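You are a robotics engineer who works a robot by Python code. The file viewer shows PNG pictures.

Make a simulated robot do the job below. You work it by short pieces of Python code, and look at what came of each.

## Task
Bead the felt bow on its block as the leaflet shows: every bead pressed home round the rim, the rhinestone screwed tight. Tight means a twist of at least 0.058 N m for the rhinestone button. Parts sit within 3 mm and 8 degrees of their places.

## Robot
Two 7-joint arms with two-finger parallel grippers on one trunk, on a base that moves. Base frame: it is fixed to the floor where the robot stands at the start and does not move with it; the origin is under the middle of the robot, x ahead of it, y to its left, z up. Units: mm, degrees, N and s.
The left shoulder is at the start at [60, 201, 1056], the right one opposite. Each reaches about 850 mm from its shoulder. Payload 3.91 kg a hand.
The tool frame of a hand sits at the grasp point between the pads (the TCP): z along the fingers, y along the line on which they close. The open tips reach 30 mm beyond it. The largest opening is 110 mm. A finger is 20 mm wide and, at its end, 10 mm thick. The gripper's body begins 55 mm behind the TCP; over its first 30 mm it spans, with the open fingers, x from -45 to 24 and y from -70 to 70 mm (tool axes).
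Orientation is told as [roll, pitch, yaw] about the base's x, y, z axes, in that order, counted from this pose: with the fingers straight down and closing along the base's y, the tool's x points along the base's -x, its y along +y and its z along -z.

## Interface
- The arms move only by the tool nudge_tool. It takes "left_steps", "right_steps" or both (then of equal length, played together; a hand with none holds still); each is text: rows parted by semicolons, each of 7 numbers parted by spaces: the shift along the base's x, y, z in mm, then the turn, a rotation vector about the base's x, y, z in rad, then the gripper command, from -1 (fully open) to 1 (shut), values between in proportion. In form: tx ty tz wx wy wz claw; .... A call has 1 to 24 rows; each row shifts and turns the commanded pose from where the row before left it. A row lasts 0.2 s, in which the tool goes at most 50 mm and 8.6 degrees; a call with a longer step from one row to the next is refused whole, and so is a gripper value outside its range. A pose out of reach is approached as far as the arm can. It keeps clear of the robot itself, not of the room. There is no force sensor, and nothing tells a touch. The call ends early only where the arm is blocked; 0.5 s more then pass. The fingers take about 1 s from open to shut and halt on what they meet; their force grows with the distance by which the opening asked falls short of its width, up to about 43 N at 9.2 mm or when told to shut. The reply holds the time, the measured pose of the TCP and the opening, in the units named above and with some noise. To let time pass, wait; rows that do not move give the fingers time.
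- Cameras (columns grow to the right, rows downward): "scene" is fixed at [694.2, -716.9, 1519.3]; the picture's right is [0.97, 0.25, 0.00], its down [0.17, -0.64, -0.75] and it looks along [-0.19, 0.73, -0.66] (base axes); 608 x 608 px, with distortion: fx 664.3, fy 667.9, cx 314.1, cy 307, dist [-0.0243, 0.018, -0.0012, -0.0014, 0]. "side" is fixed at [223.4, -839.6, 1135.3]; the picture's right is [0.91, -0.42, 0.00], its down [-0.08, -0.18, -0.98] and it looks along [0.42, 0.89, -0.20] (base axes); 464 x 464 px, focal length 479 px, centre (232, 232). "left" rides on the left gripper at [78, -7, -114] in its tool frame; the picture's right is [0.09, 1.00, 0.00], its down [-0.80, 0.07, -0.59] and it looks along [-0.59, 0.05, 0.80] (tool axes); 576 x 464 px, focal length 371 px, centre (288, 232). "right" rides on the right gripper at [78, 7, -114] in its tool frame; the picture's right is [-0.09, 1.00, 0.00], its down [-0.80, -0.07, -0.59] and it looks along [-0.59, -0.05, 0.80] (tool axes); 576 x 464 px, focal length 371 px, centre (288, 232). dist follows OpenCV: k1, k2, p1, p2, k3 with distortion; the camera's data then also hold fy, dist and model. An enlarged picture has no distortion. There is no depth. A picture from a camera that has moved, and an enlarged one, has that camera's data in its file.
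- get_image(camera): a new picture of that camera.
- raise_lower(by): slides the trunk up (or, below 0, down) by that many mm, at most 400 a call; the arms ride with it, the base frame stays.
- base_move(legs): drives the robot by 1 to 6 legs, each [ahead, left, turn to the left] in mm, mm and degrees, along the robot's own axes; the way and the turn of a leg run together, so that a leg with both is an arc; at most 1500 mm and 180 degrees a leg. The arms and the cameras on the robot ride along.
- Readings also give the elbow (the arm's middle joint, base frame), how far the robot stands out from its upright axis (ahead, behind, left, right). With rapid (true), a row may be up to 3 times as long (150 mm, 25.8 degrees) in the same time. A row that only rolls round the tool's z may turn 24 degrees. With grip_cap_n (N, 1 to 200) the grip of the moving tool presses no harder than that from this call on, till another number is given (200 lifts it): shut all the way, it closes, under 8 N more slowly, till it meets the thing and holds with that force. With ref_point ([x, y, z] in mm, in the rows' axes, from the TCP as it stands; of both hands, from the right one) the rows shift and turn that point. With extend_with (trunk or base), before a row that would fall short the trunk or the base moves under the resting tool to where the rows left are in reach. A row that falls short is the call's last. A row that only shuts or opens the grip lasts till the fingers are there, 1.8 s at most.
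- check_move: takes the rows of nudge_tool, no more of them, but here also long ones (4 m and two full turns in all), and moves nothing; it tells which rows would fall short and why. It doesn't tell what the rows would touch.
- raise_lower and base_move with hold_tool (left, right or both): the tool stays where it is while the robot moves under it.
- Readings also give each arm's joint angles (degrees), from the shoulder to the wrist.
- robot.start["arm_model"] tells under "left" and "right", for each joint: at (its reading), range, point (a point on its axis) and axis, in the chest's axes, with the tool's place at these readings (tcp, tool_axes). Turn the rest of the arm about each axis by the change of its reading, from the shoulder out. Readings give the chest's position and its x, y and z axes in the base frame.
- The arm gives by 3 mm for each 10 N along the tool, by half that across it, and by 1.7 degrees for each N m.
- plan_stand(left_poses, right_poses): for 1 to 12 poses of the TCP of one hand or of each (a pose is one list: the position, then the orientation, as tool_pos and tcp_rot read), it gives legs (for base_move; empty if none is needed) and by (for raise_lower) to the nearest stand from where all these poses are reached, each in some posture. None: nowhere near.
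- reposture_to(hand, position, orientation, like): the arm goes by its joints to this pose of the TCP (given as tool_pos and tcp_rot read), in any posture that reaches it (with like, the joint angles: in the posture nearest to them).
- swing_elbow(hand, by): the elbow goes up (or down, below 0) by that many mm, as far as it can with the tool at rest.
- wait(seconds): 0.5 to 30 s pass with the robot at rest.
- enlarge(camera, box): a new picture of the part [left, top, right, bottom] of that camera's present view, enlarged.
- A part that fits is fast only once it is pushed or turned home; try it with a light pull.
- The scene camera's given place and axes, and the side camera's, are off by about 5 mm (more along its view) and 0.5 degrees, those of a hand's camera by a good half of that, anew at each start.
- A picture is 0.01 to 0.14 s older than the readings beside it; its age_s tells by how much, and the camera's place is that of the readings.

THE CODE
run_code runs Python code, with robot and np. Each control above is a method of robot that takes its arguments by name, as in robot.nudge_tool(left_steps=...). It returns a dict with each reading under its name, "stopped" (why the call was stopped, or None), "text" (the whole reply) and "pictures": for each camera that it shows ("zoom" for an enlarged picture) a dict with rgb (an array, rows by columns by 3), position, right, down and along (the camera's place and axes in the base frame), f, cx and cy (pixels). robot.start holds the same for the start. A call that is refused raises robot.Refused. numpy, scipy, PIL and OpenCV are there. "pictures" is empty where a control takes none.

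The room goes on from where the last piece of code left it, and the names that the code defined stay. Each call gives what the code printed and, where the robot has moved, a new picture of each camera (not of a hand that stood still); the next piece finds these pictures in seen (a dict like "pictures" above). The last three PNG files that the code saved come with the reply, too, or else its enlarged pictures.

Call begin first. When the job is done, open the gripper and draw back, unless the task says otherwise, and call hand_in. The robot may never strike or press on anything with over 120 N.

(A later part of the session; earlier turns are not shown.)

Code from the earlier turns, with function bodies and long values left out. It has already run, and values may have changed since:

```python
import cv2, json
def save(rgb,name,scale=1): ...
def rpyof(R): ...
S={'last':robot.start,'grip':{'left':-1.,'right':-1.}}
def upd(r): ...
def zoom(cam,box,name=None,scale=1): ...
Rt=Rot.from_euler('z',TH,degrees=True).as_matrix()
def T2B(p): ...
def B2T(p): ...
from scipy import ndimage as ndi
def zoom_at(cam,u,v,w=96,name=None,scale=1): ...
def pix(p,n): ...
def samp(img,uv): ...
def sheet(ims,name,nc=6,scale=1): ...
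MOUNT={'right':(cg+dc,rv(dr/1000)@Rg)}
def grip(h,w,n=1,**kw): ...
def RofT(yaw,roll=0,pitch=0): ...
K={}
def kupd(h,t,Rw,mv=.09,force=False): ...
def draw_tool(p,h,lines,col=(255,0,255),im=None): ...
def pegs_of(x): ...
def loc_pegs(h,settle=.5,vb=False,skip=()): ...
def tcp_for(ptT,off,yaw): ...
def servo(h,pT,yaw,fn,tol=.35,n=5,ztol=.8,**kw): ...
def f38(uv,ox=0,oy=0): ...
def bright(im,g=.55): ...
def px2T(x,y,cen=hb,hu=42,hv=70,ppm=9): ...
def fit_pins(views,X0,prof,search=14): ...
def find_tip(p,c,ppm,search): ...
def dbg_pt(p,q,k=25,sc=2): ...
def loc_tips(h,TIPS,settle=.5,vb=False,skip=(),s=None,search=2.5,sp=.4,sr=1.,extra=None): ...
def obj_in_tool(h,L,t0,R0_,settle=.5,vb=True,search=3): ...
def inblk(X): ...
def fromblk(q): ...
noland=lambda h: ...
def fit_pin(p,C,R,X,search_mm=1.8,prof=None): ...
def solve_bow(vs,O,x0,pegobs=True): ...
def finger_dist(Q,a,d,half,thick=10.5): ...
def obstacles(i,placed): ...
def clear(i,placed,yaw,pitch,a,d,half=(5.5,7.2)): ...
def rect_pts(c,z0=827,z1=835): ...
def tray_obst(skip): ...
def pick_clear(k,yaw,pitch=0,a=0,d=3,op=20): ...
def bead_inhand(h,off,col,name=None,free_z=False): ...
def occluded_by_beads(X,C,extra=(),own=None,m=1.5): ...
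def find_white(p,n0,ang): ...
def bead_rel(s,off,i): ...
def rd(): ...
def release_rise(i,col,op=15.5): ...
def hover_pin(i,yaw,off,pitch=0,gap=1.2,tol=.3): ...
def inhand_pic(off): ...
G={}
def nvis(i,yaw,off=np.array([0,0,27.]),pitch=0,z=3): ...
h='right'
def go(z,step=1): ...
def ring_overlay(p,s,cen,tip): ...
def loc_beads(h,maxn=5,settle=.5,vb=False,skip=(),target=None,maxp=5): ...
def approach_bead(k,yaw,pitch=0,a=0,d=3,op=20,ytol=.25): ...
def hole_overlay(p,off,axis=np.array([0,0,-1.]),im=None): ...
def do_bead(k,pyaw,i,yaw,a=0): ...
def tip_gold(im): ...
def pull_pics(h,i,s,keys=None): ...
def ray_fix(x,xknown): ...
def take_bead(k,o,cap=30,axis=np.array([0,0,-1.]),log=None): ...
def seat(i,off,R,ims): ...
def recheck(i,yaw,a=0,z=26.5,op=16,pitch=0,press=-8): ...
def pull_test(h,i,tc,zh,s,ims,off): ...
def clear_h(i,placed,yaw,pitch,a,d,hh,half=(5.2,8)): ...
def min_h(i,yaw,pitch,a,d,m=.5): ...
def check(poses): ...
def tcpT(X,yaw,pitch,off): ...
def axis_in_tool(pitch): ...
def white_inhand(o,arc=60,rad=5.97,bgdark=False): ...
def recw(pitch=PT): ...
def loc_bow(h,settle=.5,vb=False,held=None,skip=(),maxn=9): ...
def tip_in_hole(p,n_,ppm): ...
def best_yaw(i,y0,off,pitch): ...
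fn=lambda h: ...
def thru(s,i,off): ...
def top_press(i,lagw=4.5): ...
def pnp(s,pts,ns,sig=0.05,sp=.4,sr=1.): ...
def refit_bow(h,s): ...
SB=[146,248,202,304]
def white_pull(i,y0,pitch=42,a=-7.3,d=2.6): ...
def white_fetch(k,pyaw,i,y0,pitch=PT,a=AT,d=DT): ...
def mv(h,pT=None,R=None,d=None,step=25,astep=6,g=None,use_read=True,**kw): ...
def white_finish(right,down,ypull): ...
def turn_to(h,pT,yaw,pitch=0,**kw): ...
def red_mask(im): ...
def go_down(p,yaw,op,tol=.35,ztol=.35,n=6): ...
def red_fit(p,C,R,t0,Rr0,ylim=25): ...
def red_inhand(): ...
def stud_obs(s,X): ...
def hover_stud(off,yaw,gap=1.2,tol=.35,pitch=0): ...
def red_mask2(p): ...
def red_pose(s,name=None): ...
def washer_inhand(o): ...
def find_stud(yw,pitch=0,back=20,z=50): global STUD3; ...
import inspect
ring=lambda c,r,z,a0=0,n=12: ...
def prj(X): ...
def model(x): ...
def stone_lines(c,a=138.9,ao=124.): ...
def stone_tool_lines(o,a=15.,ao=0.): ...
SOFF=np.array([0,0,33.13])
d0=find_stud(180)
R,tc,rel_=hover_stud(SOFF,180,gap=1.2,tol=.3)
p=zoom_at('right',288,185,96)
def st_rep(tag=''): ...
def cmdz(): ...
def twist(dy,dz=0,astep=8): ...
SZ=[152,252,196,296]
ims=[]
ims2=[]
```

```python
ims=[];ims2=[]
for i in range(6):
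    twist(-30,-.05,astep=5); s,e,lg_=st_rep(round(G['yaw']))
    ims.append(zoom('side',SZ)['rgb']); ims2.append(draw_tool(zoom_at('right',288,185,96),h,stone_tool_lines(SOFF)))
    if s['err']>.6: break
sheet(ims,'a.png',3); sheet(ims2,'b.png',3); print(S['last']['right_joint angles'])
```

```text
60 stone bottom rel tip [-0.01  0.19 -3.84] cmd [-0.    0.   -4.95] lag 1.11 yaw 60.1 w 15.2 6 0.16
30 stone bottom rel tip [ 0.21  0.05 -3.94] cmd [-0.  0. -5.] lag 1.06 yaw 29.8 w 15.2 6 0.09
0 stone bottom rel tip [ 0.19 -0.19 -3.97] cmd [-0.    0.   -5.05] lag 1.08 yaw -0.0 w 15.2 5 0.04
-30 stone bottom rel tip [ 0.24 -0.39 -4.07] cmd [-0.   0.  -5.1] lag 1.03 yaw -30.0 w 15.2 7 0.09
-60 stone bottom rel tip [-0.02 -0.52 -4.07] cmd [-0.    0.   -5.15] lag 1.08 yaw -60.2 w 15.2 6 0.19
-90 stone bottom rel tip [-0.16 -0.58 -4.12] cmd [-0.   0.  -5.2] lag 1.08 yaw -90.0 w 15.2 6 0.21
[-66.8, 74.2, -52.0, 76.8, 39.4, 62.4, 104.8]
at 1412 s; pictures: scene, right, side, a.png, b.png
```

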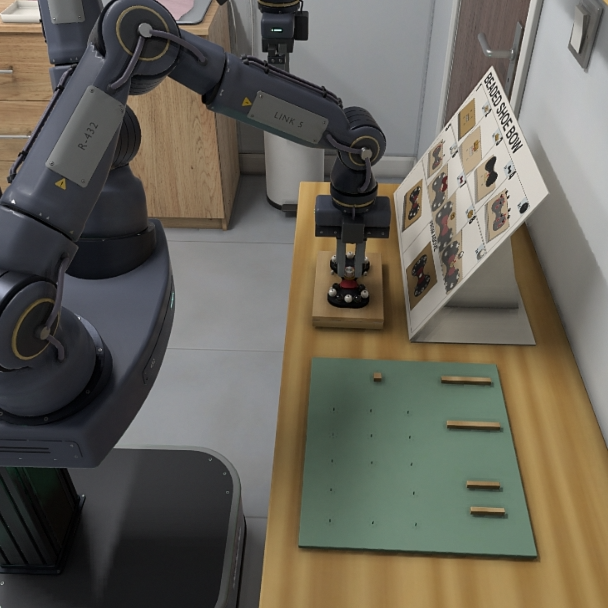

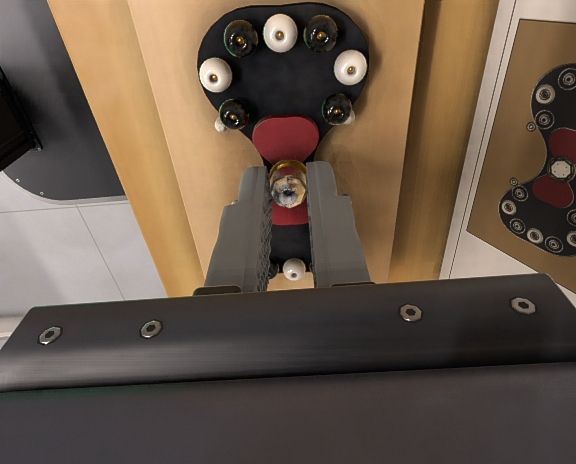

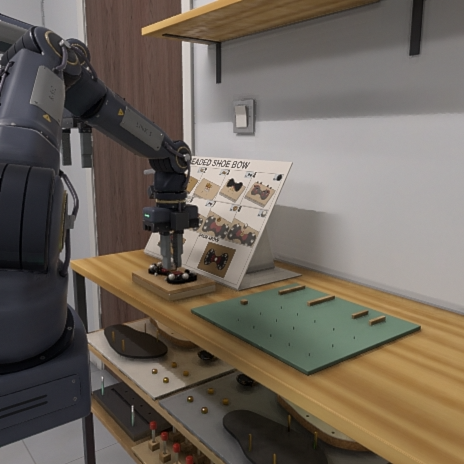

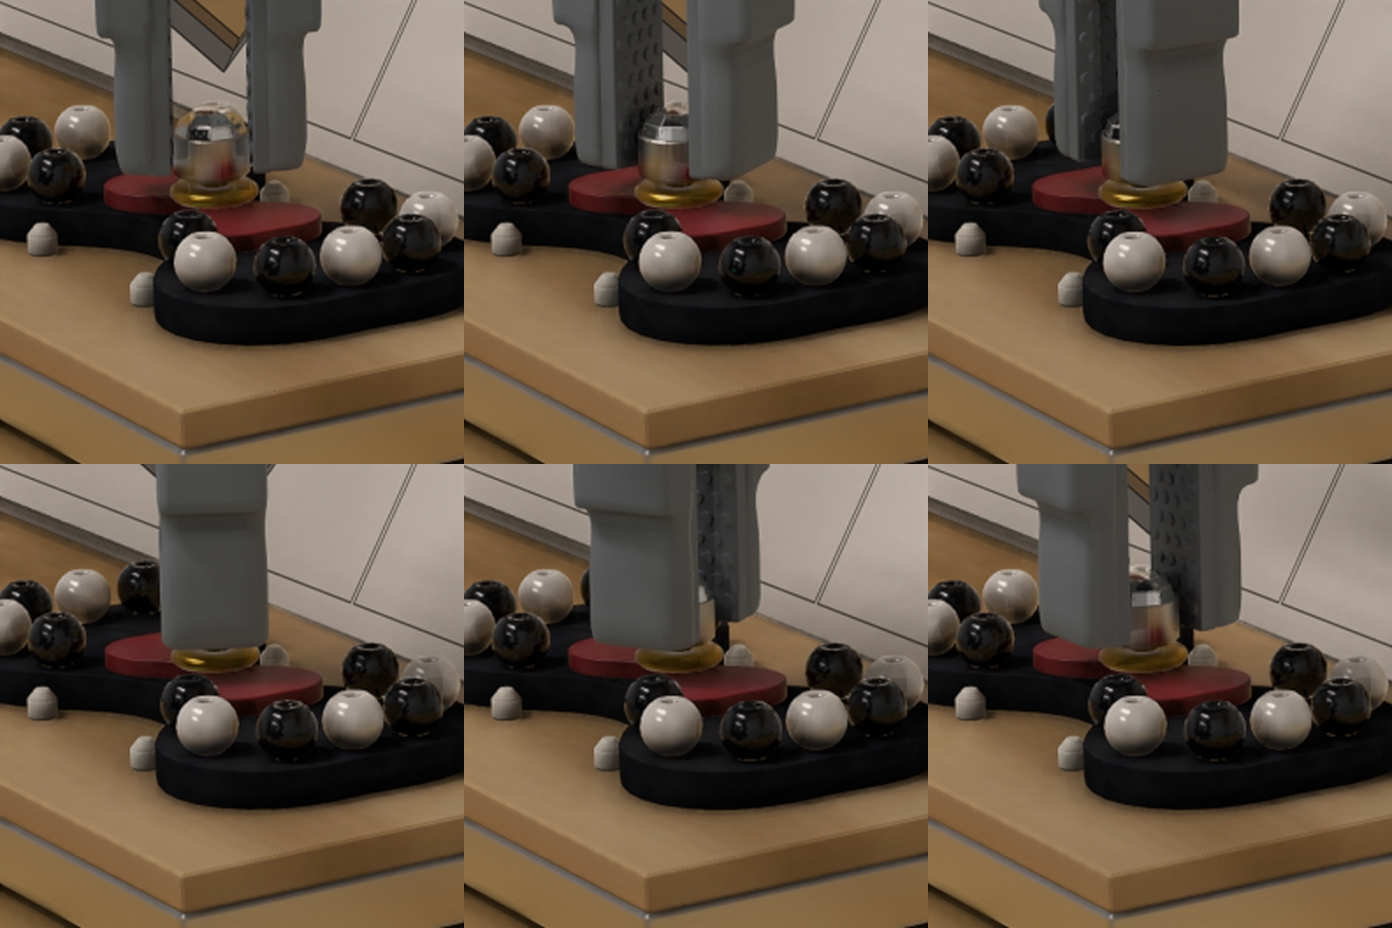

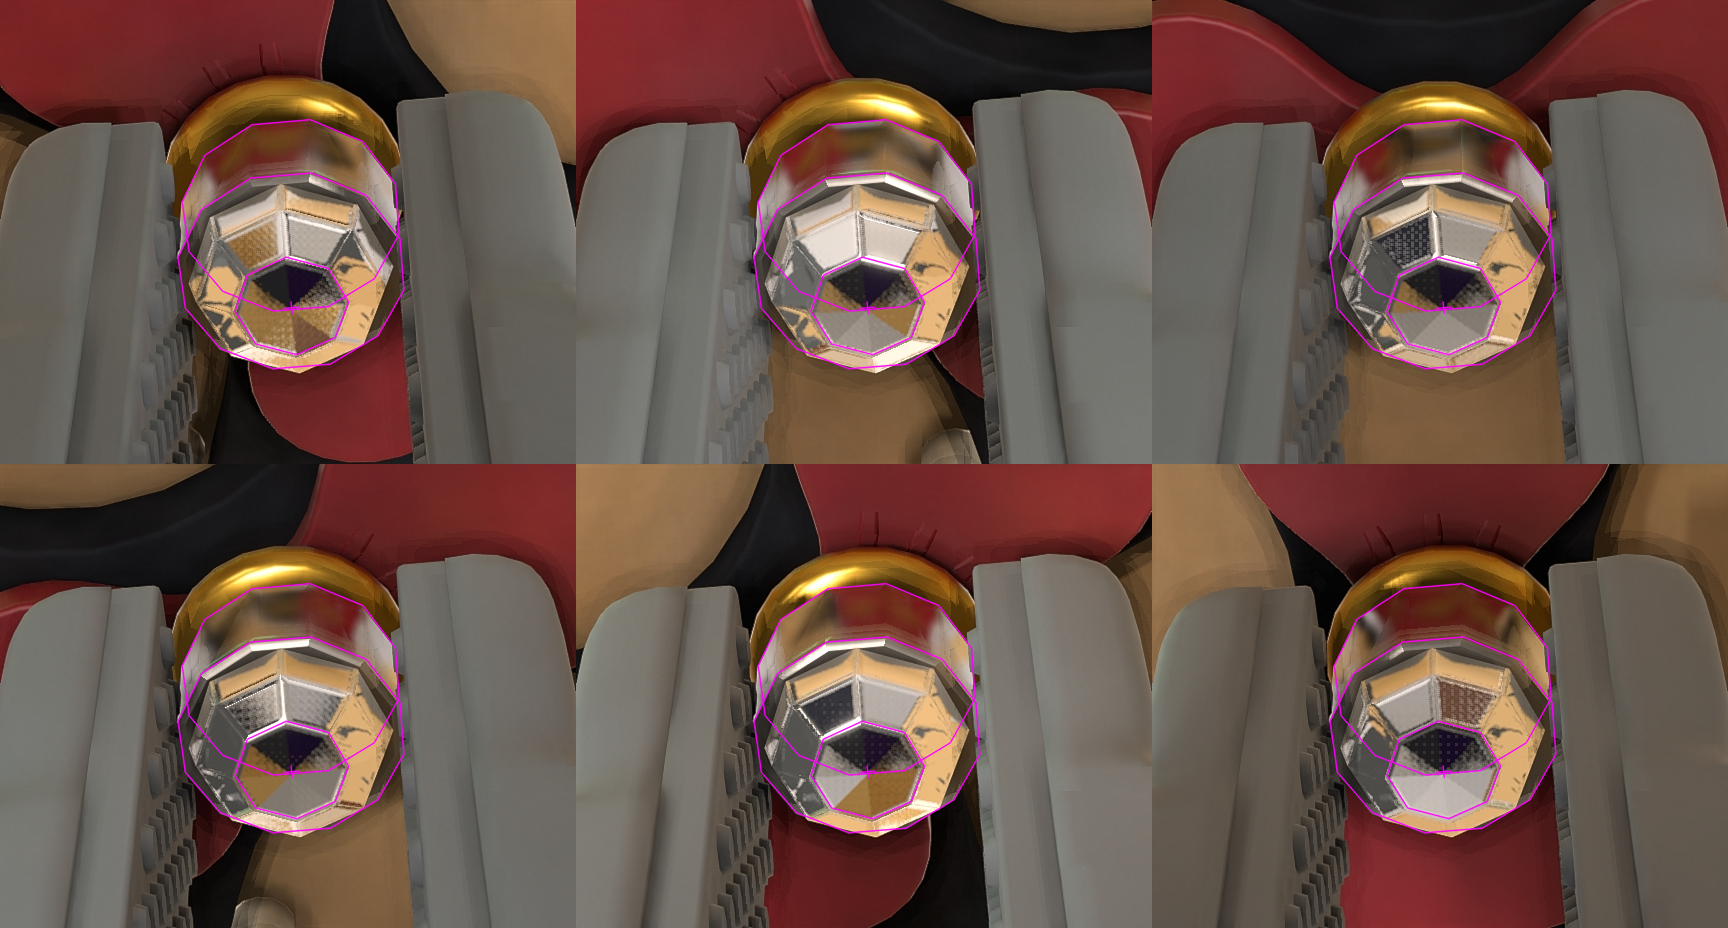

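```python
BB=[305,245,395,335]
def blk_pic(): return zoom('scene',BB)['rgb']
B0=blk_pic()
def blk_move(a=None):
    a=blk_pic() if a is None else a; out=[]
    for (x,y) in [(55,520),(525,530)]:
        g0=cv2.cvtColor(B0,cv2.COLOR_RGB2GRAY).astype(np.float32); g1=cv2.cvtColor(a,cv2.COLOR_RGB2GRAY).astype(np.float32)
        t=g0[y-40:y+40,x-30:x+30]; w=g1[y-65:y+65,x-55:x+55]; m=cv2.matchTemplate(w,t,cv2.TM_CCOEFF_NORMED); j=np.unravel_index(m.argmax(),m.shape); out.append((int(j[1]-25),int(j[0]-25),round(float(m.max()),2)))
    return out
TURNED=270; ZS=-4.12
def rewind(to=180,cap=12):
    global ZS
    y=G['yaw']; mv(h,tc(ZS),RofT(y),step=1.5,use_read=False)
    grip(h,23,2); upd(robot.wait(seconds=.5))
    while G['yaw']<to-1: twist(min(90,to-G['yaw']),0,astep=8)
    for n_ in range(4):
        s,e,lg_=st_rep('open')
        if np.hypot(e[0]+.05,e[1]+.2)<.6 and abs(e[2]-ZS)<.5: break
        kupd(h,s['t'],s['Rw'],.09); mv(h,tc(ZS+2),RofT(G['yaw']),step=2,use_read=False); mv(h,tc(ZS),RofT(G['yaw']),step=2,use_read=False)
    a=zoom('side',SZ)['rgb']
    grip(h,0,2,grip_cap_n=cap); upd(robot.wait(seconds=.7))
    s,e,lg_=st_rep('shut'); mv(h,d=(0,0,-1.0),step=1,use_read=False); s,e,lg_=st_rep('pushed')
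    return a,e[2]
a,z0=rewind()
ims=[a,zoom('side',SZ)['rgb']]; ims2=[draw_tool(zoom_at('right',288,185,96),h,stone_tool_lines(SOFF))]
for i in range(4):
    dy=[-60,-60,-60,-90][i]; twist(dy,dy*.7/360,astep=6); TURNED-=dy; s,e,lg_=st_rep(round(G['yaw'])); print('   block',blk_move())
    ims.append(zoom('side',SZ)['rgb']); ims2.append(draw_tool(zoom_at('right',288,185,96),h,stone_tool_lines(SOFF)))
ZS+=e[2]-z0; print('stone depth',ZS,'turned',TURNED)
sheet(ims,'a.png',3); sheet(ims2,'b.png',3); save(B0,'c.png')
```

```text
open stone bottom rel tip [ 0.07 -1.11 -3.48] cmd [-0.    0.   -4.12] lag 0.64 yaw 179.8 w 23.2 4 0.03
open stone bottom rel tip [-0.1   0.7  -4.09] cmd [-0.    0.   -4.12] lag 0.03 yaw 179.8 w 23.2 4 0.04
open stone bottom rel tip [-0.29  0.25 -4.16] cmd [-0.    0.   -4.12] lag -0.04 yaw -179.7 w 23.2 4 0.04
shut stone bottom rel tip [-0.45 -0.03 -3.78] cmd [-0.    0.   -4.12] lag 0.34 yaw -179.7 w 15.1 5 0.05
pushed stone bottom rel tip [-0.47  0.01 -3.81] cmd [-0.    0.   -5.12] lag 1.31 yaw -179.7 w 15.1 5 0.05
120 stone bottom rel tip [-0.18  0.24 -4.  ] cmd [-0.    0.   -5.24] lag 1.24 yaw 120.3 w 15.1 6 0.24
   block [(0, 0, 0.98), (0, 0, 0.99)]
60 stone bottom rel tip [-0.01  0.19 -4.11] cmd [-0.    0.   -5.35] lag 1.25 yaw 60.0 w 15.1 6 0.15
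   block [(0, 0, 0.98), (0, 0, 0.99)]
0 stone bottom rel tip [ 0.12  0.25 -4.26] cmd [-0.    0.   -5.47] lag 1.21 yaw 0.3 w 15.1 5 0.06
   block [(0, 0, 0.99), (0, 0, 1.0)]
-90 stone bottom rel tip [-0.31  0.11 -4.42] cmd [-0.    0.   -5.65] lag 1.23 yaw -90.1 w 15.1 6 0.21
   block [(0, 0, 1.0), (0, 0, 1.0)]
stone depth -4.733080128197225 turned 540
at 1443 s; pictures: scene, side, a.png, b.png, c.png
```

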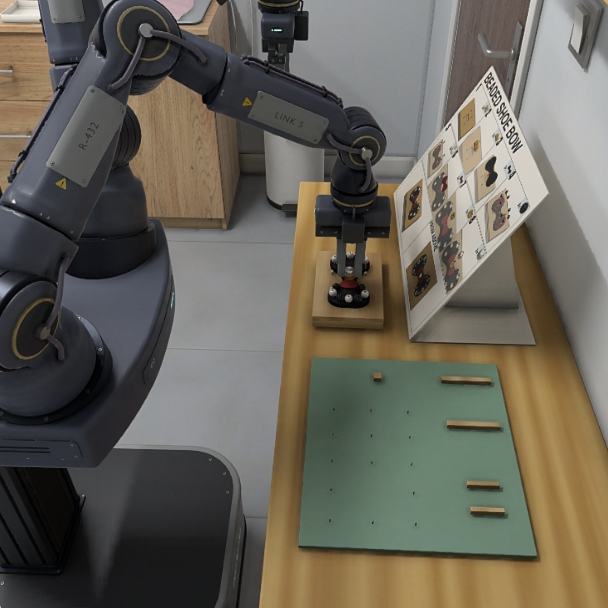

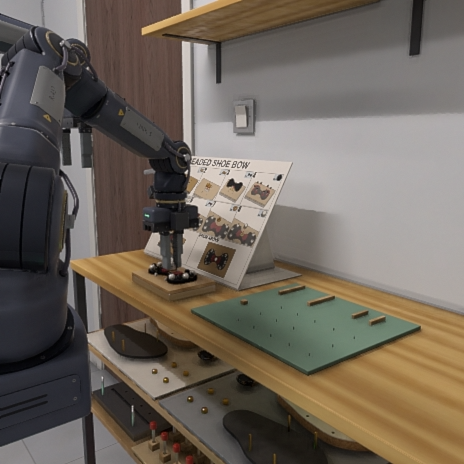

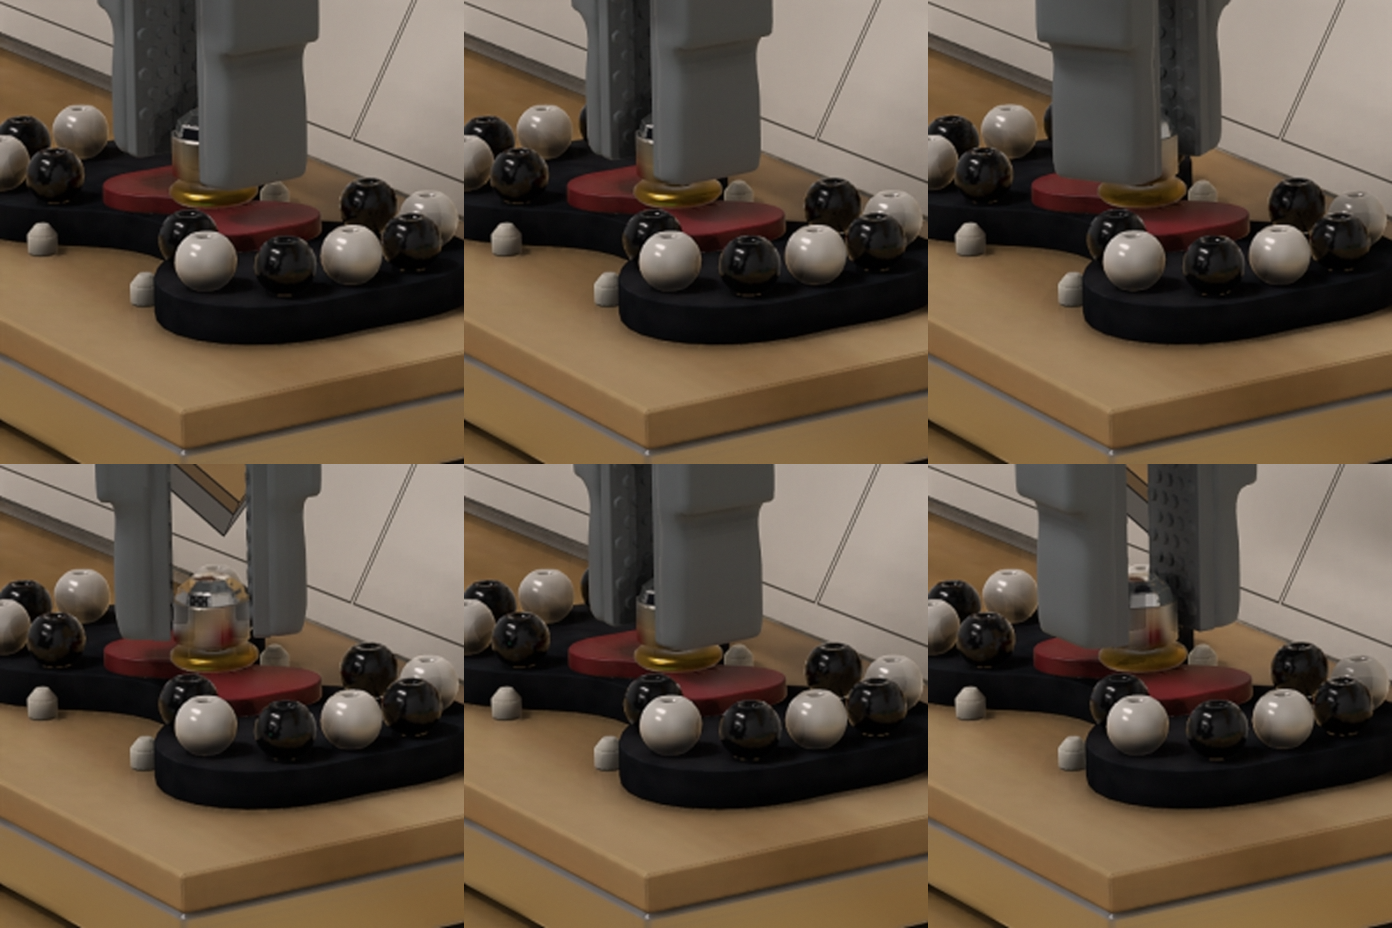

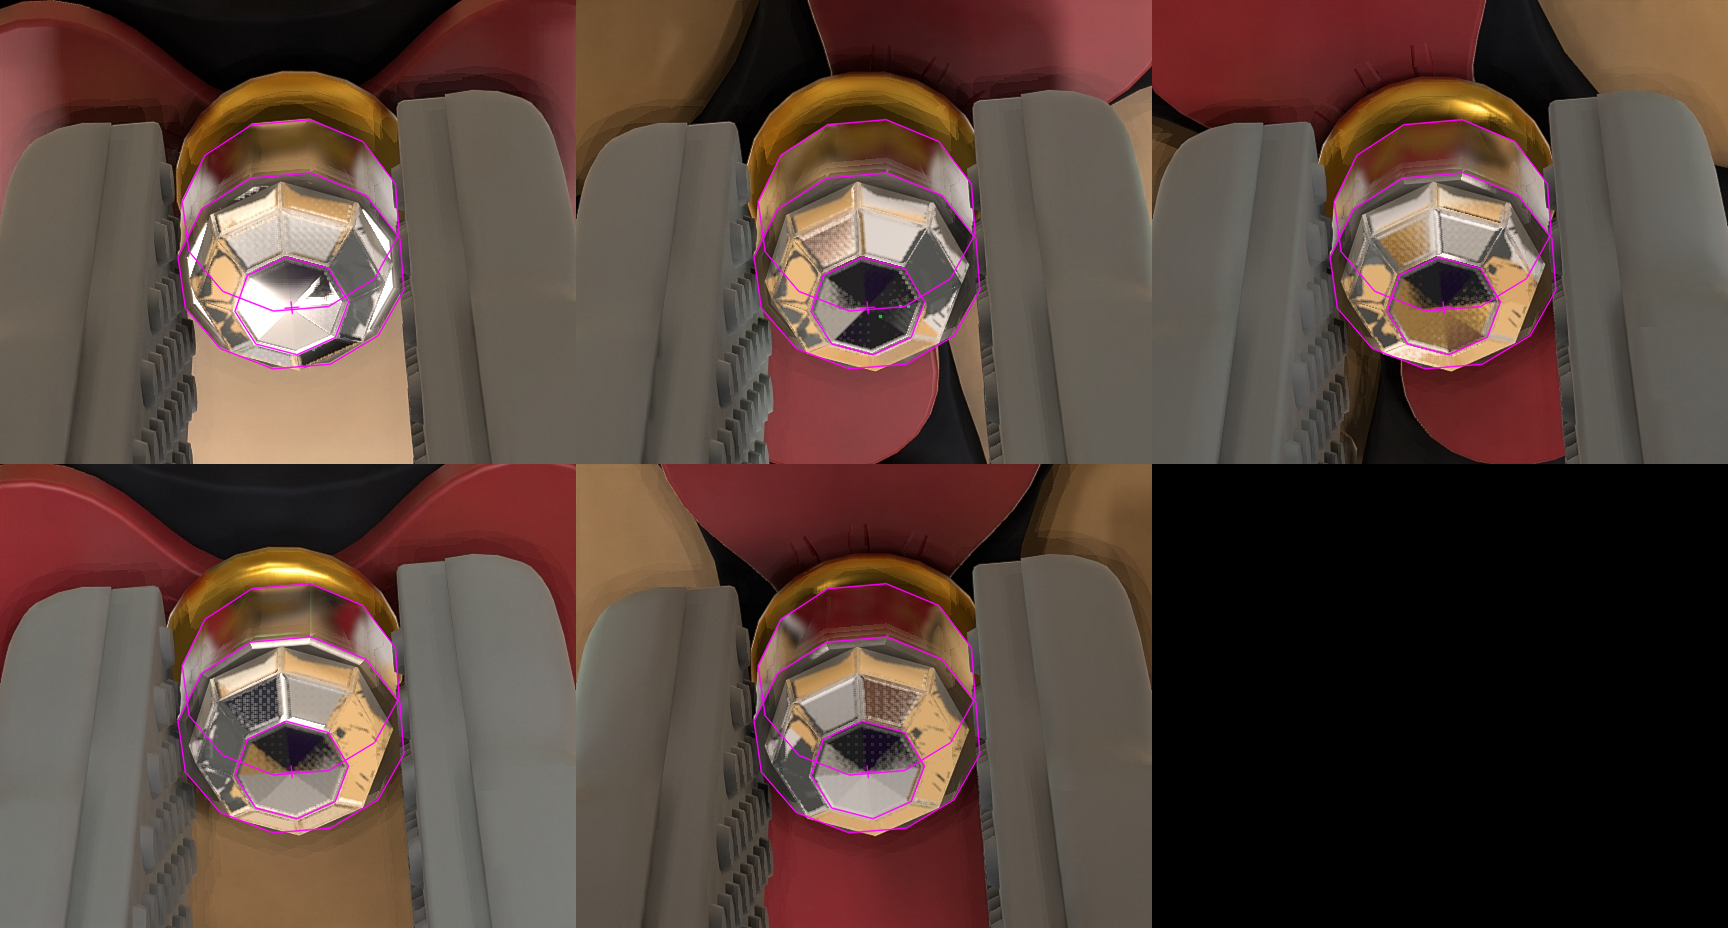

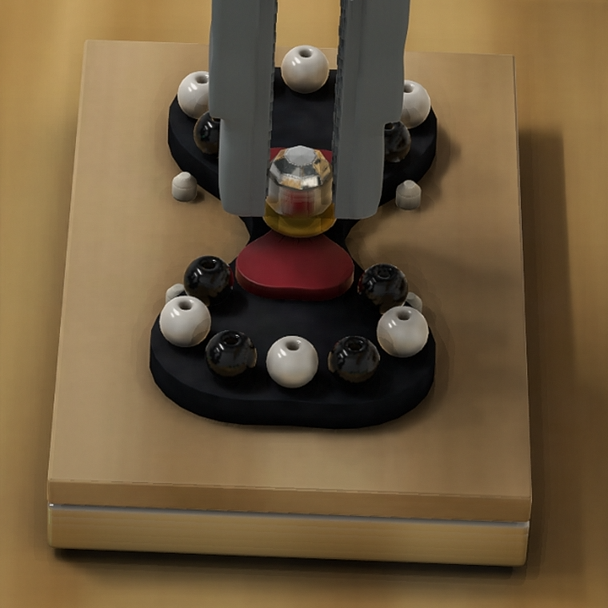

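```python
def stone_ang(p,o0=SOFF):
    c,Rm=MOUNT[h]; g=ndi.gaussian_filter(p['rgb'].astype(np.float32),(.8,.8,0)); E=np.sqrt(np.sqrt((ndi.sobel(g,0)**2+ndi.sobel(g,1)**2).sum(-1))); E=ndi.gaussian_filter(E,1.)
    def pts(a):
        t=np.radians(a+45*np.arange(9)); ring=lambda r,z:np.stack([r*np.cos(t),r*np.sin(t),-z+0*t],1)
        A,B_,C_=ring(3.85,12.82),ring(6.45,11.1),ring(7.4,8.6); w=np.linspace(0,1,8,endpoint=False)[:,None,None]
        L=[(A[:-1]*(1-w)+A[1:]*w).reshape(-1,3),(B_[:-1]*(1-w)+B_[1:]*w).reshape(-1,3),(A[:-1]*(1-w)+B_[:-1]*w).reshape(-1,3),(A[:-1]*(1-w)+B_[:-1]*w).reshape(-1,3)]
        Xc=(np.concatenate(L)+o0-c)@Rm; return pix(p,Xc[:,:2]/Xc[:,2:])
    ds=np.arange(-16,17); DX,DY=np.meshgrid(ds,ds); D=np.stack([DX,DY],-1).astype(float); best=(-1,)
    for a in np.arange(-22.5,22.5,.5):
        sc=samp(E,pts(a)[None,None]+D[:,:,None]).mean(-1); j=np.unravel_index(sc.argmax(),sc.shape)
        if sc[j]>best[0]: best=(float(sc[j]),a,D[j])
    return best
def red_ends(a):
    a=a.astype(float); m=ndi.binary_opening((a[...,0]>1.9*a[...,1])&(a[...,0]>1.7*a[...,2])&(a[...,1]-a[...,2]<.12*a[...,0])&(a[...,0]>45),iterations=1); m[:160]=0; m[260:]=0
    xs=np.where(m.sum(0)>=3)[0]; return int(xs.min()),int(xs.max())
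def watch():
    s,e,lg_=st_rep(round(G['yaw'])); a=zoom('side',SZ)['rgb']; p=zoom_at('right',288,185,96); b=stone_ang(p); bm=blk_move(); re=red_ends(a)
    print('     in-hand angle %.1f'%b[1],b[2],'red ends',re,'block',bm,'turned',TURNED)
    return dict(e=e,lag=lg_,a=a,im=draw_tool(p,h,stone_tool_lines(SOFF)),ang=b[1],bm=bm,re=re,s=s)
def stroke(n,dy=-30,slip=4,astep=5,stop=True):
    global TURNED,ZS
    W=[watch()]
    for i in range(n):
        twist(dy,dy*.7/360,astep=astep); TURNED-=dy; w=watch(); W.append(w)
        da=(w['ang']-W[0]['ang']+22.5)%45-22.5
        if stop and abs(da)>slip: print('SLIP'); break
        if max(abs(v) for b in w['bm'] for v in b[:2])>3: print('BLOCK'); break
        if abs(w['re'][1]-W[0]['re'][1])>5: print('RED'); break
    ZS+=W[-1]['e'][2]-W[0]['e'][2]; print('stone depth',ZS,'turned',TURNED)
    sheet([w['a'] for w in W[-6:]],'a.png',3); sheet([w['im'] for w in W[-6:]],'b.png',3); return W
a,z0=rewind(); W=stroke(9)
```

```text
open stone bottom rel tip [-0.34  0.97 -4.06] cmd [-0.    0.   -4.73] lag 0.67 yaw 179.8 w 23.1 4 0.04
open stone bottom rel tip [-0.14 -0.15 -5.32] cmd [-0.    0.   -4.73] lag -0.59 yaw -179.7 w 23.1 4 0.06
open stone bottom rel tip [-0.11 -0.41 -5.  ] cmd [-0.    0.   -4.73] lag -0.27 yaw -179.9 w 23.1 4 0.05
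shut stone bottom rel tip [ 0.57  0.2  -4.72] cmd [-0.    0.   -4.73] lag 0.01 yaw 179.6 w 15.2 5 0.12
pushed stone bottom rel tip [ 0.55  0.23 -4.75] cmd [-0.    0.   -5.73] lag 0.99 yaw 179.6 w 15.2 5 0.06
180 stone bottom rel tip [ 0.54  0.23 -4.74] cmd [-0.    0.   -5.73] lag 0.99 yaw 179.6 w 15.2 5 0.06
     in-hand angle -4.5 [ 1. 16.] red ends (105, 320) block [(0, 0, 0.98), (0, 0, 0.99)] turned 540
150 stone bottom rel tip [ 0.45 -0.1  -4.85] cmd [-0.    0.   -5.79] lag 0.94 yaw 150.1 w 15.2 7 0.15
     in-hand angle -5.5 [ 2. 16.] red ends (104, 319) block [(0, 0, 0.98), (0, 0, 0.99)] turned 570
120 stone bottom rel tip [ 0.14 -0.48 -4.99] cmd [-0.    0.   -5.85] lag 0.86 yaw 120.3 w 15.2 6 0.22
     in-hand angle 3.0 [-3. 16.] red ends (105, 317) block [(0, 0, 0.98), (0, 0, 0.99)] turned 600
SLIP
stone depth -4.984258007558987 turned 600
at 1465 s; pictures: scene, right, side, a.png, b.png
```

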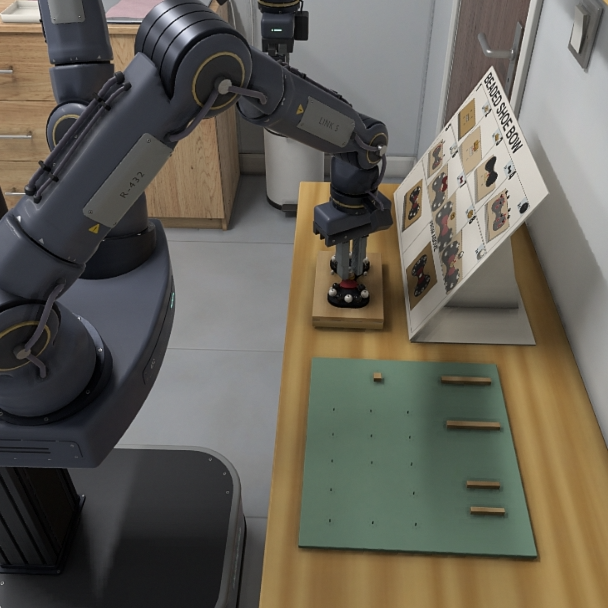

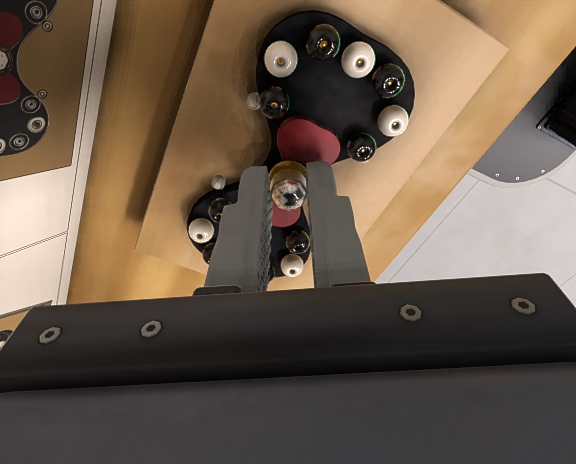

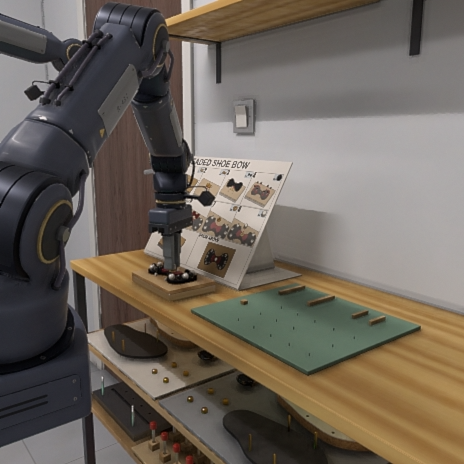

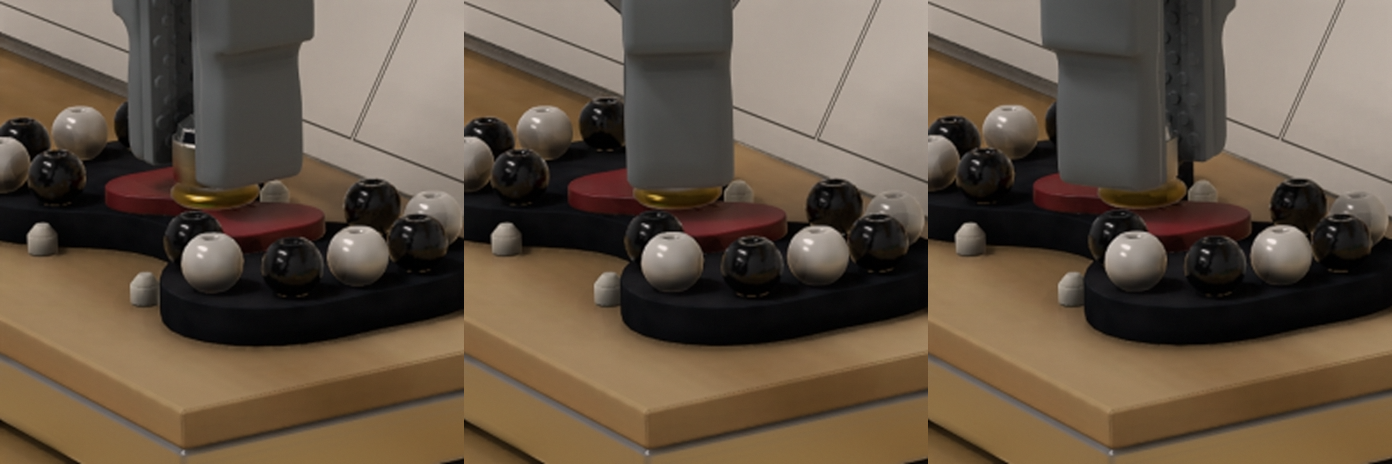

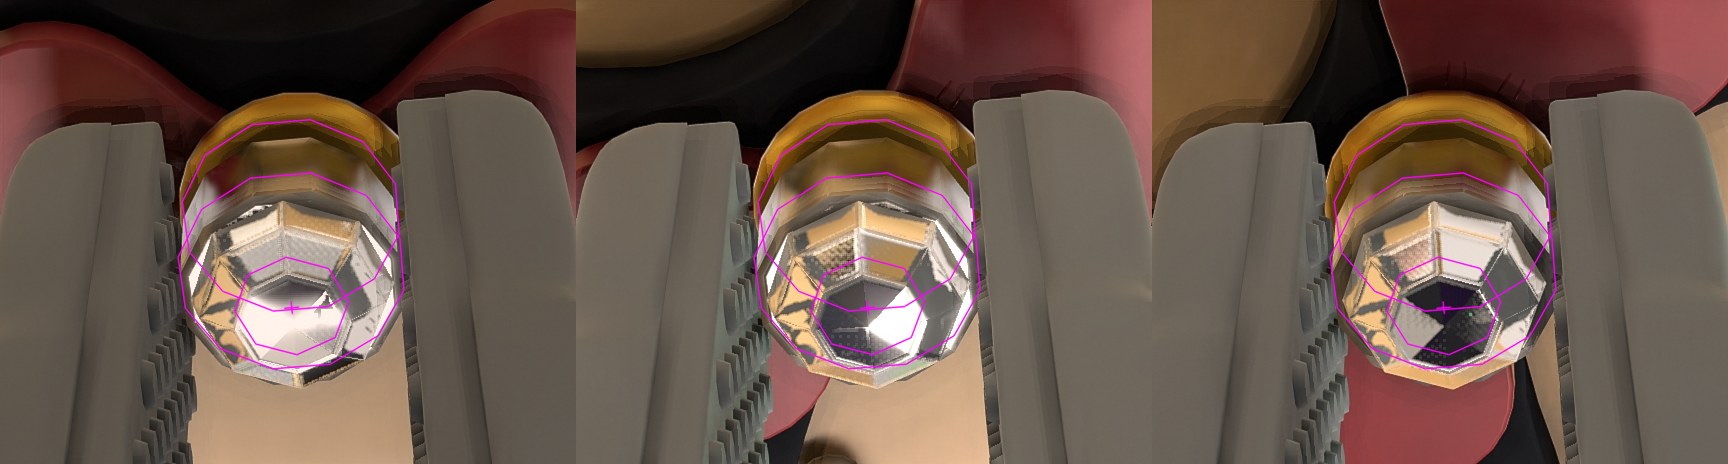

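```python
src=inspect.getsource(stone_ang).replace('np.arange(-16,17)','np.arange(-26,27)'); exec(src)
def rewind(to=180,cap=12,push=1.0):
    for k_ in range(4):
        mv(h,tc(ZS),RofT(G['yaw']),step=1.5,use_read=False)
        grip(h,23,2); upd(robot.wait(seconds=.5))
        while G['yaw']<to-1: twist(min(90,to-G['yaw']),0,astep=8)
        for n_ in range(3):
            s,e,lg_=st_rep('open')
            if np.hypot(e[0]+.05,e[1]+.1)<.6 and abs(e[2]-ZS)<.5: break
            kupd(h,s['t'],s['Rw'],.15); mv(h,tc(ZS+2),RofT(G['yaw']),step=2,use_read=False); mv(h,tc(ZS),RofT(G['yaw']),step=2,use_read=False)
        grip(h,0,2,grip_cap_n=cap); upd(robot.wait(seconds=.7))
        b=stone_ang(zoom_at('right',288,185,96)); print('  grip',b)
        if -6<=b[2][1]<=11: break
    mv(h,d=(0,0,-push),step=1,use_read=False)
rewind(); W=stroke(9)
```

```text
open stone bottom rel tip [ 0.11  0.02 -4.63] cmd [-0.    0.   -4.98] lag 0.36 yaw 179.8 w 22.8 4 0.05
  grip (27.163021087646484, np.float64(15.0), array([ 4., 15.]))
open stone bottom rel tip [ 0.12  0.15 -4.85] cmd [-0.    0.   -4.98] lag 0.14 yaw -179.9 w 23.2 4 0.06
  grip (27.777000427246094, np.float64(16.5), array([ 4., 19.]))
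open stone bottom rel tip [ 0.79  0.64 -4.17] cmd [-0.    0.   -4.98] lag 0.82 yaw -179.8 w 23.1 4 0.04
open stone bottom rel tip [ 0.31  0.42 -5.24] cmd [-0.    0.   -4.98] lag -0.25 yaw 179.9 w 23.1 4 0.06
open stone bottom rel tip [ 0.13 -0.16 -5.27] cmd [-0.    0.   -4.98] lag -0.28 yaw 179.9 w 23.1 4 0.04
  grip (26.66193962097168, np.float64(16.0), array([-3.,  7.]))
180 stone bottom rel tip [ 0.02  0.51 -4.95] cmd [-0.    0.   -5.98] lag 1.03 yaw 179.8 w 15.3 5 0.04
     in-hand angle 16.0 [-3.  7.] red ends (106, 320) block [(0, 0, 0.98), (0, 0, 0.99)] turned 600
150 stone bottom rel tip [-0.16  0.46 -5.11] cmd [-0.    0.   -6.04] lag 0.93 yaw 149.9 w 15.3 7 0.16
     in-hand angle 13.0 [3. 8.] red ends (106, 320) block [(0, 0, 0.98), (0, 0, 0.99)] turned 630
120 stone bottom rel tip [-0.24  0.44 -5.15] cmd [-0.   0.  -6.1] lag 0.95 yaw 120.1 w 15.3 6 0.24
     in-hand angle 13.0 [2. 9.] red ends (106, 320) block [(0, 0, 0.98), (0, 0, 0.99)] turned 660
90 stone bottom rel tip [-0.12  0.4  -5.16] cmd [-0.    0.   -6.16] lag 1.00 yaw 89.9 w 15.3 5 0.21
     in-hand angle 15.5 [ 3. 10.] red ends (106, 320) block [(0, 0, 0.99), (0, 0, 0.98)] turned 690
60 stone bottom rel tip [-0.09  0.45 -5.38] cmd [-0.    0.   -6.22] lag 0.84 yaw 59.9 w 15.3 6 0.15
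     in-hand angle 13.5 [ 0. 10.] red ends (107, 321) block [(0, 0, 0.99), (0, 0, 0.99)] turned 720
30 stone bottom rel tip [-0.11  0.47 -5.43] cmd [-0.    0.   -6.28] lag 0.85 yaw 29.7 w 15.3 6 0.08
     in-hand angle 16.0 [ 1. 11.] red ends (106, 320) block [(0, 0, 0.99), (0, 0, 0.99)] turned 750
0 stone bottom rel tip [-0.15  0.51 -5.45] cmd [-0.    0.   -6.33] lag 0.89 yaw -0.4 w 15.3 5 0.06
     in-hand angle 13.5 [ 1. 10.] red ends (106, 320) block [(0, 0, 0.99), (0, 0, 1.0)] turned 780
-30 stone bottom rel tip [-0.12  0.55 -5.5 ] cmd [-0.    0.   -6.39] lag 0.89 yaw -30.5 w 15.3 7 0.09
     in-hand angle 15.0 [-2. 11.] red ends (106, 321) block [(0, 0, 0.99), (0, 0, 0.99)] turned 810
-60 stone bottom rel tip [-0.02  0.56 -5.64] cmd [-0.    0.   -6.45] lag 0.82 yaw -60.7 w 15.3 6 0.15
     in-hand angle 16.0 [ 2. 10.] red ends (106, 319) block [(0, 0, 0.99), (0, 0, 0.99)] turned 840
-90 stone bottom rel tip [-0.03  0.57 -5.57] cmd [-0.    0.   -6.51] lag 0.94 yaw -90.4 w 15.3 6 0.21
     in-hand angle 15.0 [ 1. 10.] red ends (106, 321) block [(0, 0, 1.0), (0, 0, 1.0)] turned 870
stone depth -5.599512313583313 turned 870
at 1503 s; pictures: scene, right, side, a.png, b.png
```

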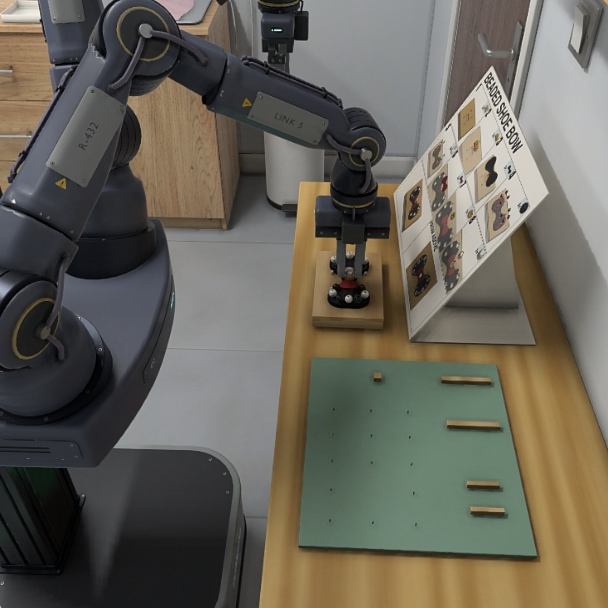

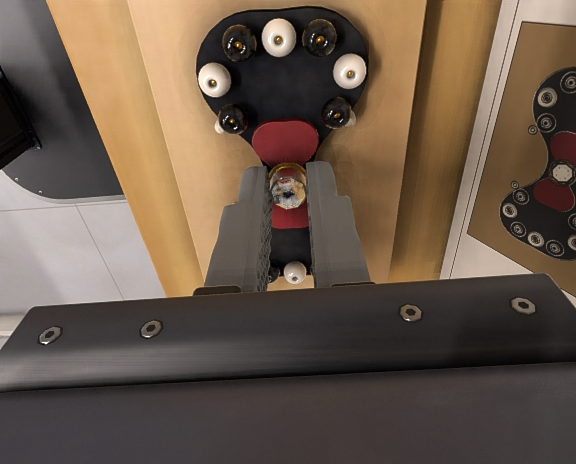

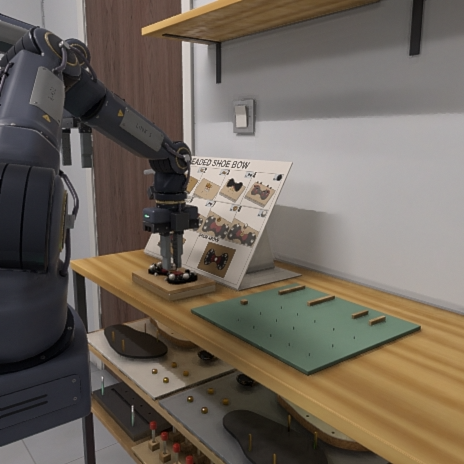

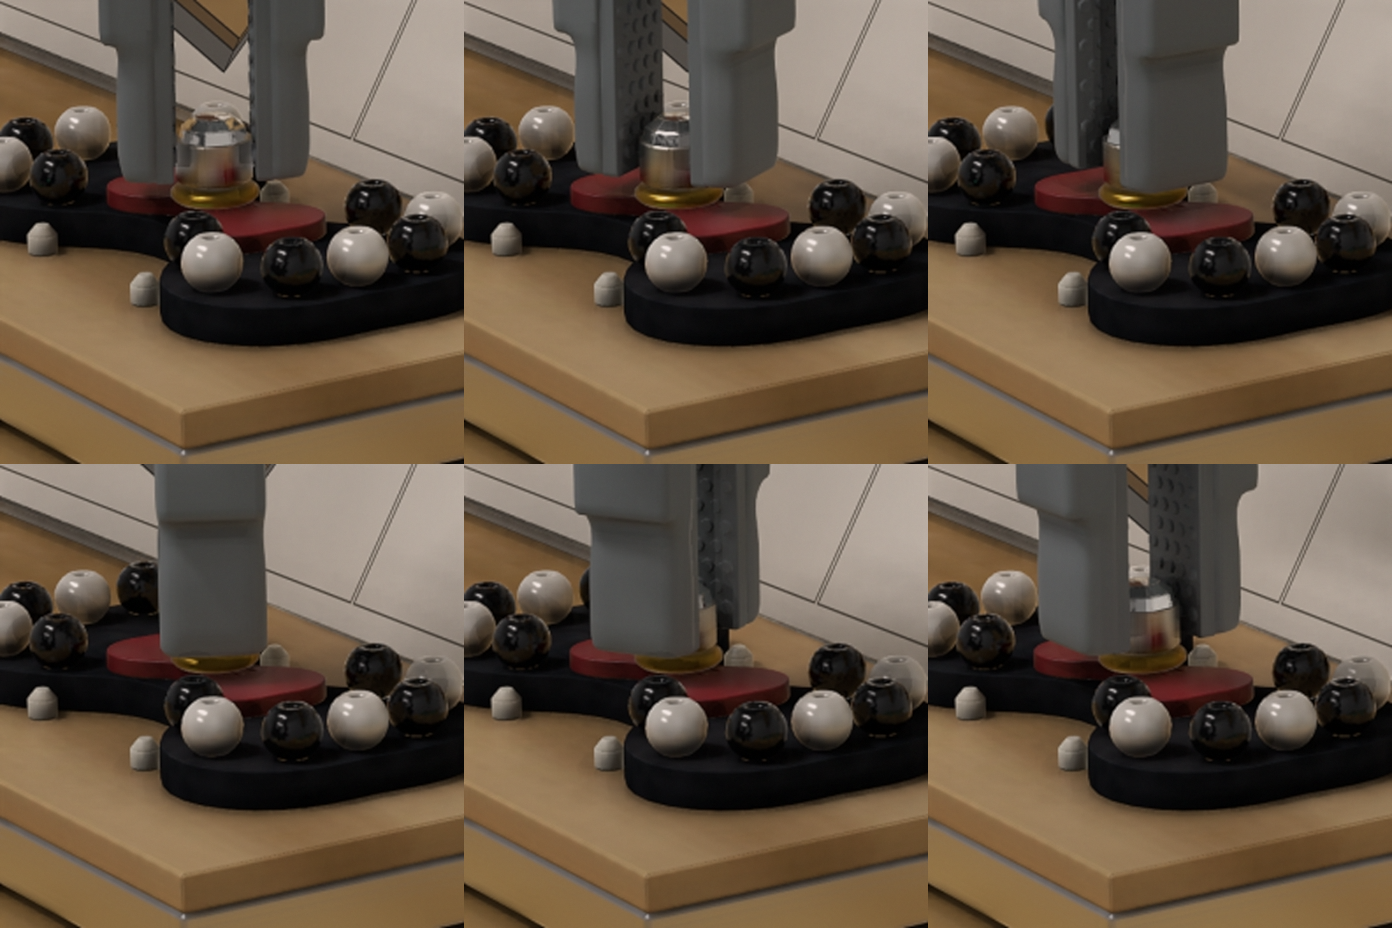

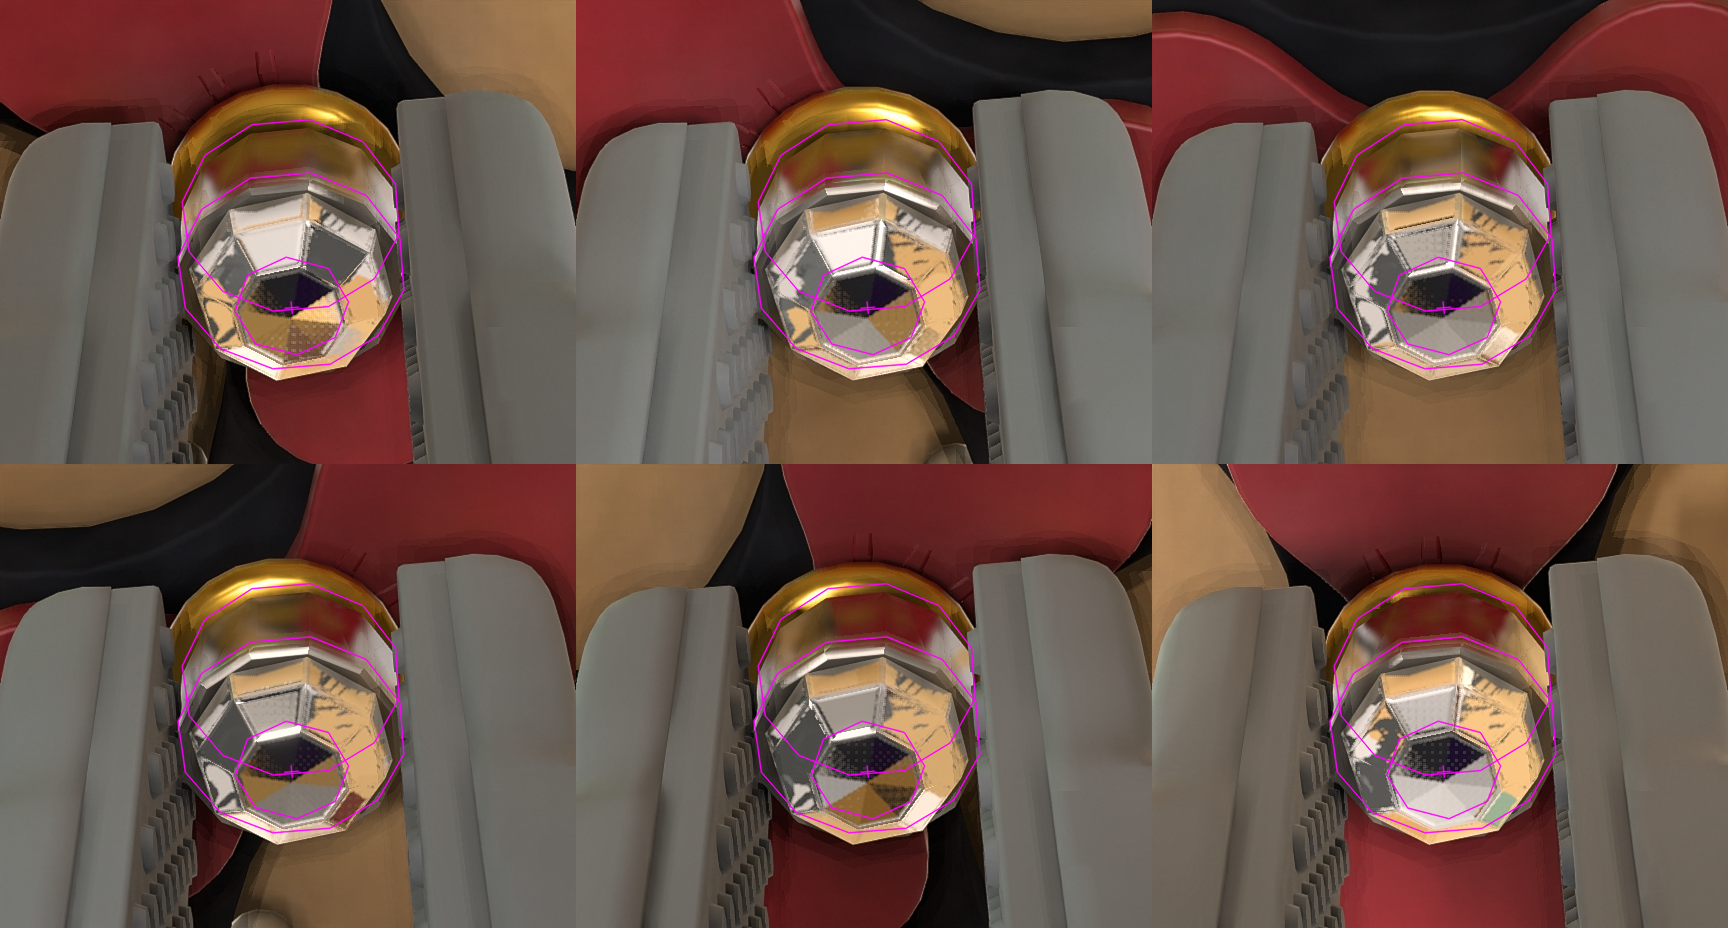

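```python
ZS=-5.3
rewind(); W=stroke(9,slip=5)
```

```text
open stone bottom rel tip [-0.27  0.43 -5.43] cmd [-0.   0.  -5.3] lag -0.13 yaw 179.5 w 23.2 4 0.03
  grip (26.294357299804688, np.float64(15.5), array([-4.,  2.]))
180 stone bottom rel tip [-0.1   0.61 -5.12] cmd [-0.   0.  -6.3] lag 1.18 yaw 179.5 w 15.2 5 0.04
     in-hand angle 15.5 [-4.  2.] red ends (106, 321) block [(0, 0, 0.99), (0, 0, 0.99)] turned 870
150 stone bottom rel tip [-0.13  0.71 -5.18] cmd [-0.    0.   -6.36] lag 1.18 yaw 149.7 w 15.2 5 0.03
     in-hand angle 11.5 [3. 3.] red ends (107, 321) block [(0, 0, 0.99), (0, 0, 0.99)] turned 900
120 stone bottom rel tip [ 0.01  0.81 -5.34] cmd [-0.    0.   -6.42] lag 1.08 yaw 119.4 w 15.2 3 0.02
     in-hand angle 13.0 [1. 4.] red ends (107, 322) block [(0, 0, 0.99), (0, 0, 0.99)] turned 930
90 stone bottom rel tip [-0.01  0.81 -5.3 ] cmd [-0.    0.   -6.48] lag 1.18 yaw 89.5 w 15.2 4 0.24
     in-hand angle 16.0 [2. 3.] red ends (107, 320) block [(0, 0, 0.99), (0, 0, 0.98)] turned 960
60 stone bottom rel tip [ 0.07  0.81 -5.44] cmd [-0.    0.   -6.53] lag 1.10 yaw 59.4 w 15.2 6 0.14
     in-hand angle 13.5 [0. 4.] red ends (106, 321) block [(0, 0, 0.99), (0, 0, 0.99)] turned 990
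30 stone bottom rel tip [ 0.08  0.77 -5.47] cmd [-0.    0.   -6.59] lag 1.13 yaw 29.3 w 15.2 6 0.08
     in-hand angle 15.5 [1. 4.] red ends (106, 321) block [(0, 0, 0.99), (0, 0, 0.99)] turned 1020
0 stone bottom rel tip [ 0.13  0.69 -5.52] cmd [-0.    0.   -6.65] lag 1.13 yaw -0.8 w 15.2 5 0.06
     in-hand angle 13.5 [1. 4.] red ends (106, 321) block [(0, 0, 0.99), (0, 0, 1.0)] turned 1050
-30 stone bottom rel tip [ 0.11  0.63 -5.58] cmd [-0.    0.   -6.71] lag 1.13 yaw -30.8 w 15.2 7 0.1
     in-hand angle 15.5 [-3.  4.] red ends (106, 320) block [(0, 0, 0.99), (0, 0, 0.99)] turned 1080
-60 stone bottom rel tip [ 0.07  0.59 -5.66] cmd [-0.    0.   -6.77] lag 1.11 yaw -60.8 w 15.2 6 0.2
     in-hand angle 16.5 [1. 4.] red ends (106, 320) block [(0, 0, 0.99), (0, 0, 0.99)] turned 1110
-90 stone bottom rel tip [ 0.04  0.58 -5.67] cmd [-0.    0.   -6.83] lag 1.16 yaw -90.9 w 15.2 6 0.21
     in-hand angle 14.0 [2. 5.] red ends (107, 317) block [(0, 0, 1.0), (0, 0, 1.0)] turned 1140
stone depth -5.8443682209381675 turned 1140
at 1536 s; pictures: scene, side, a.png, b.png
```

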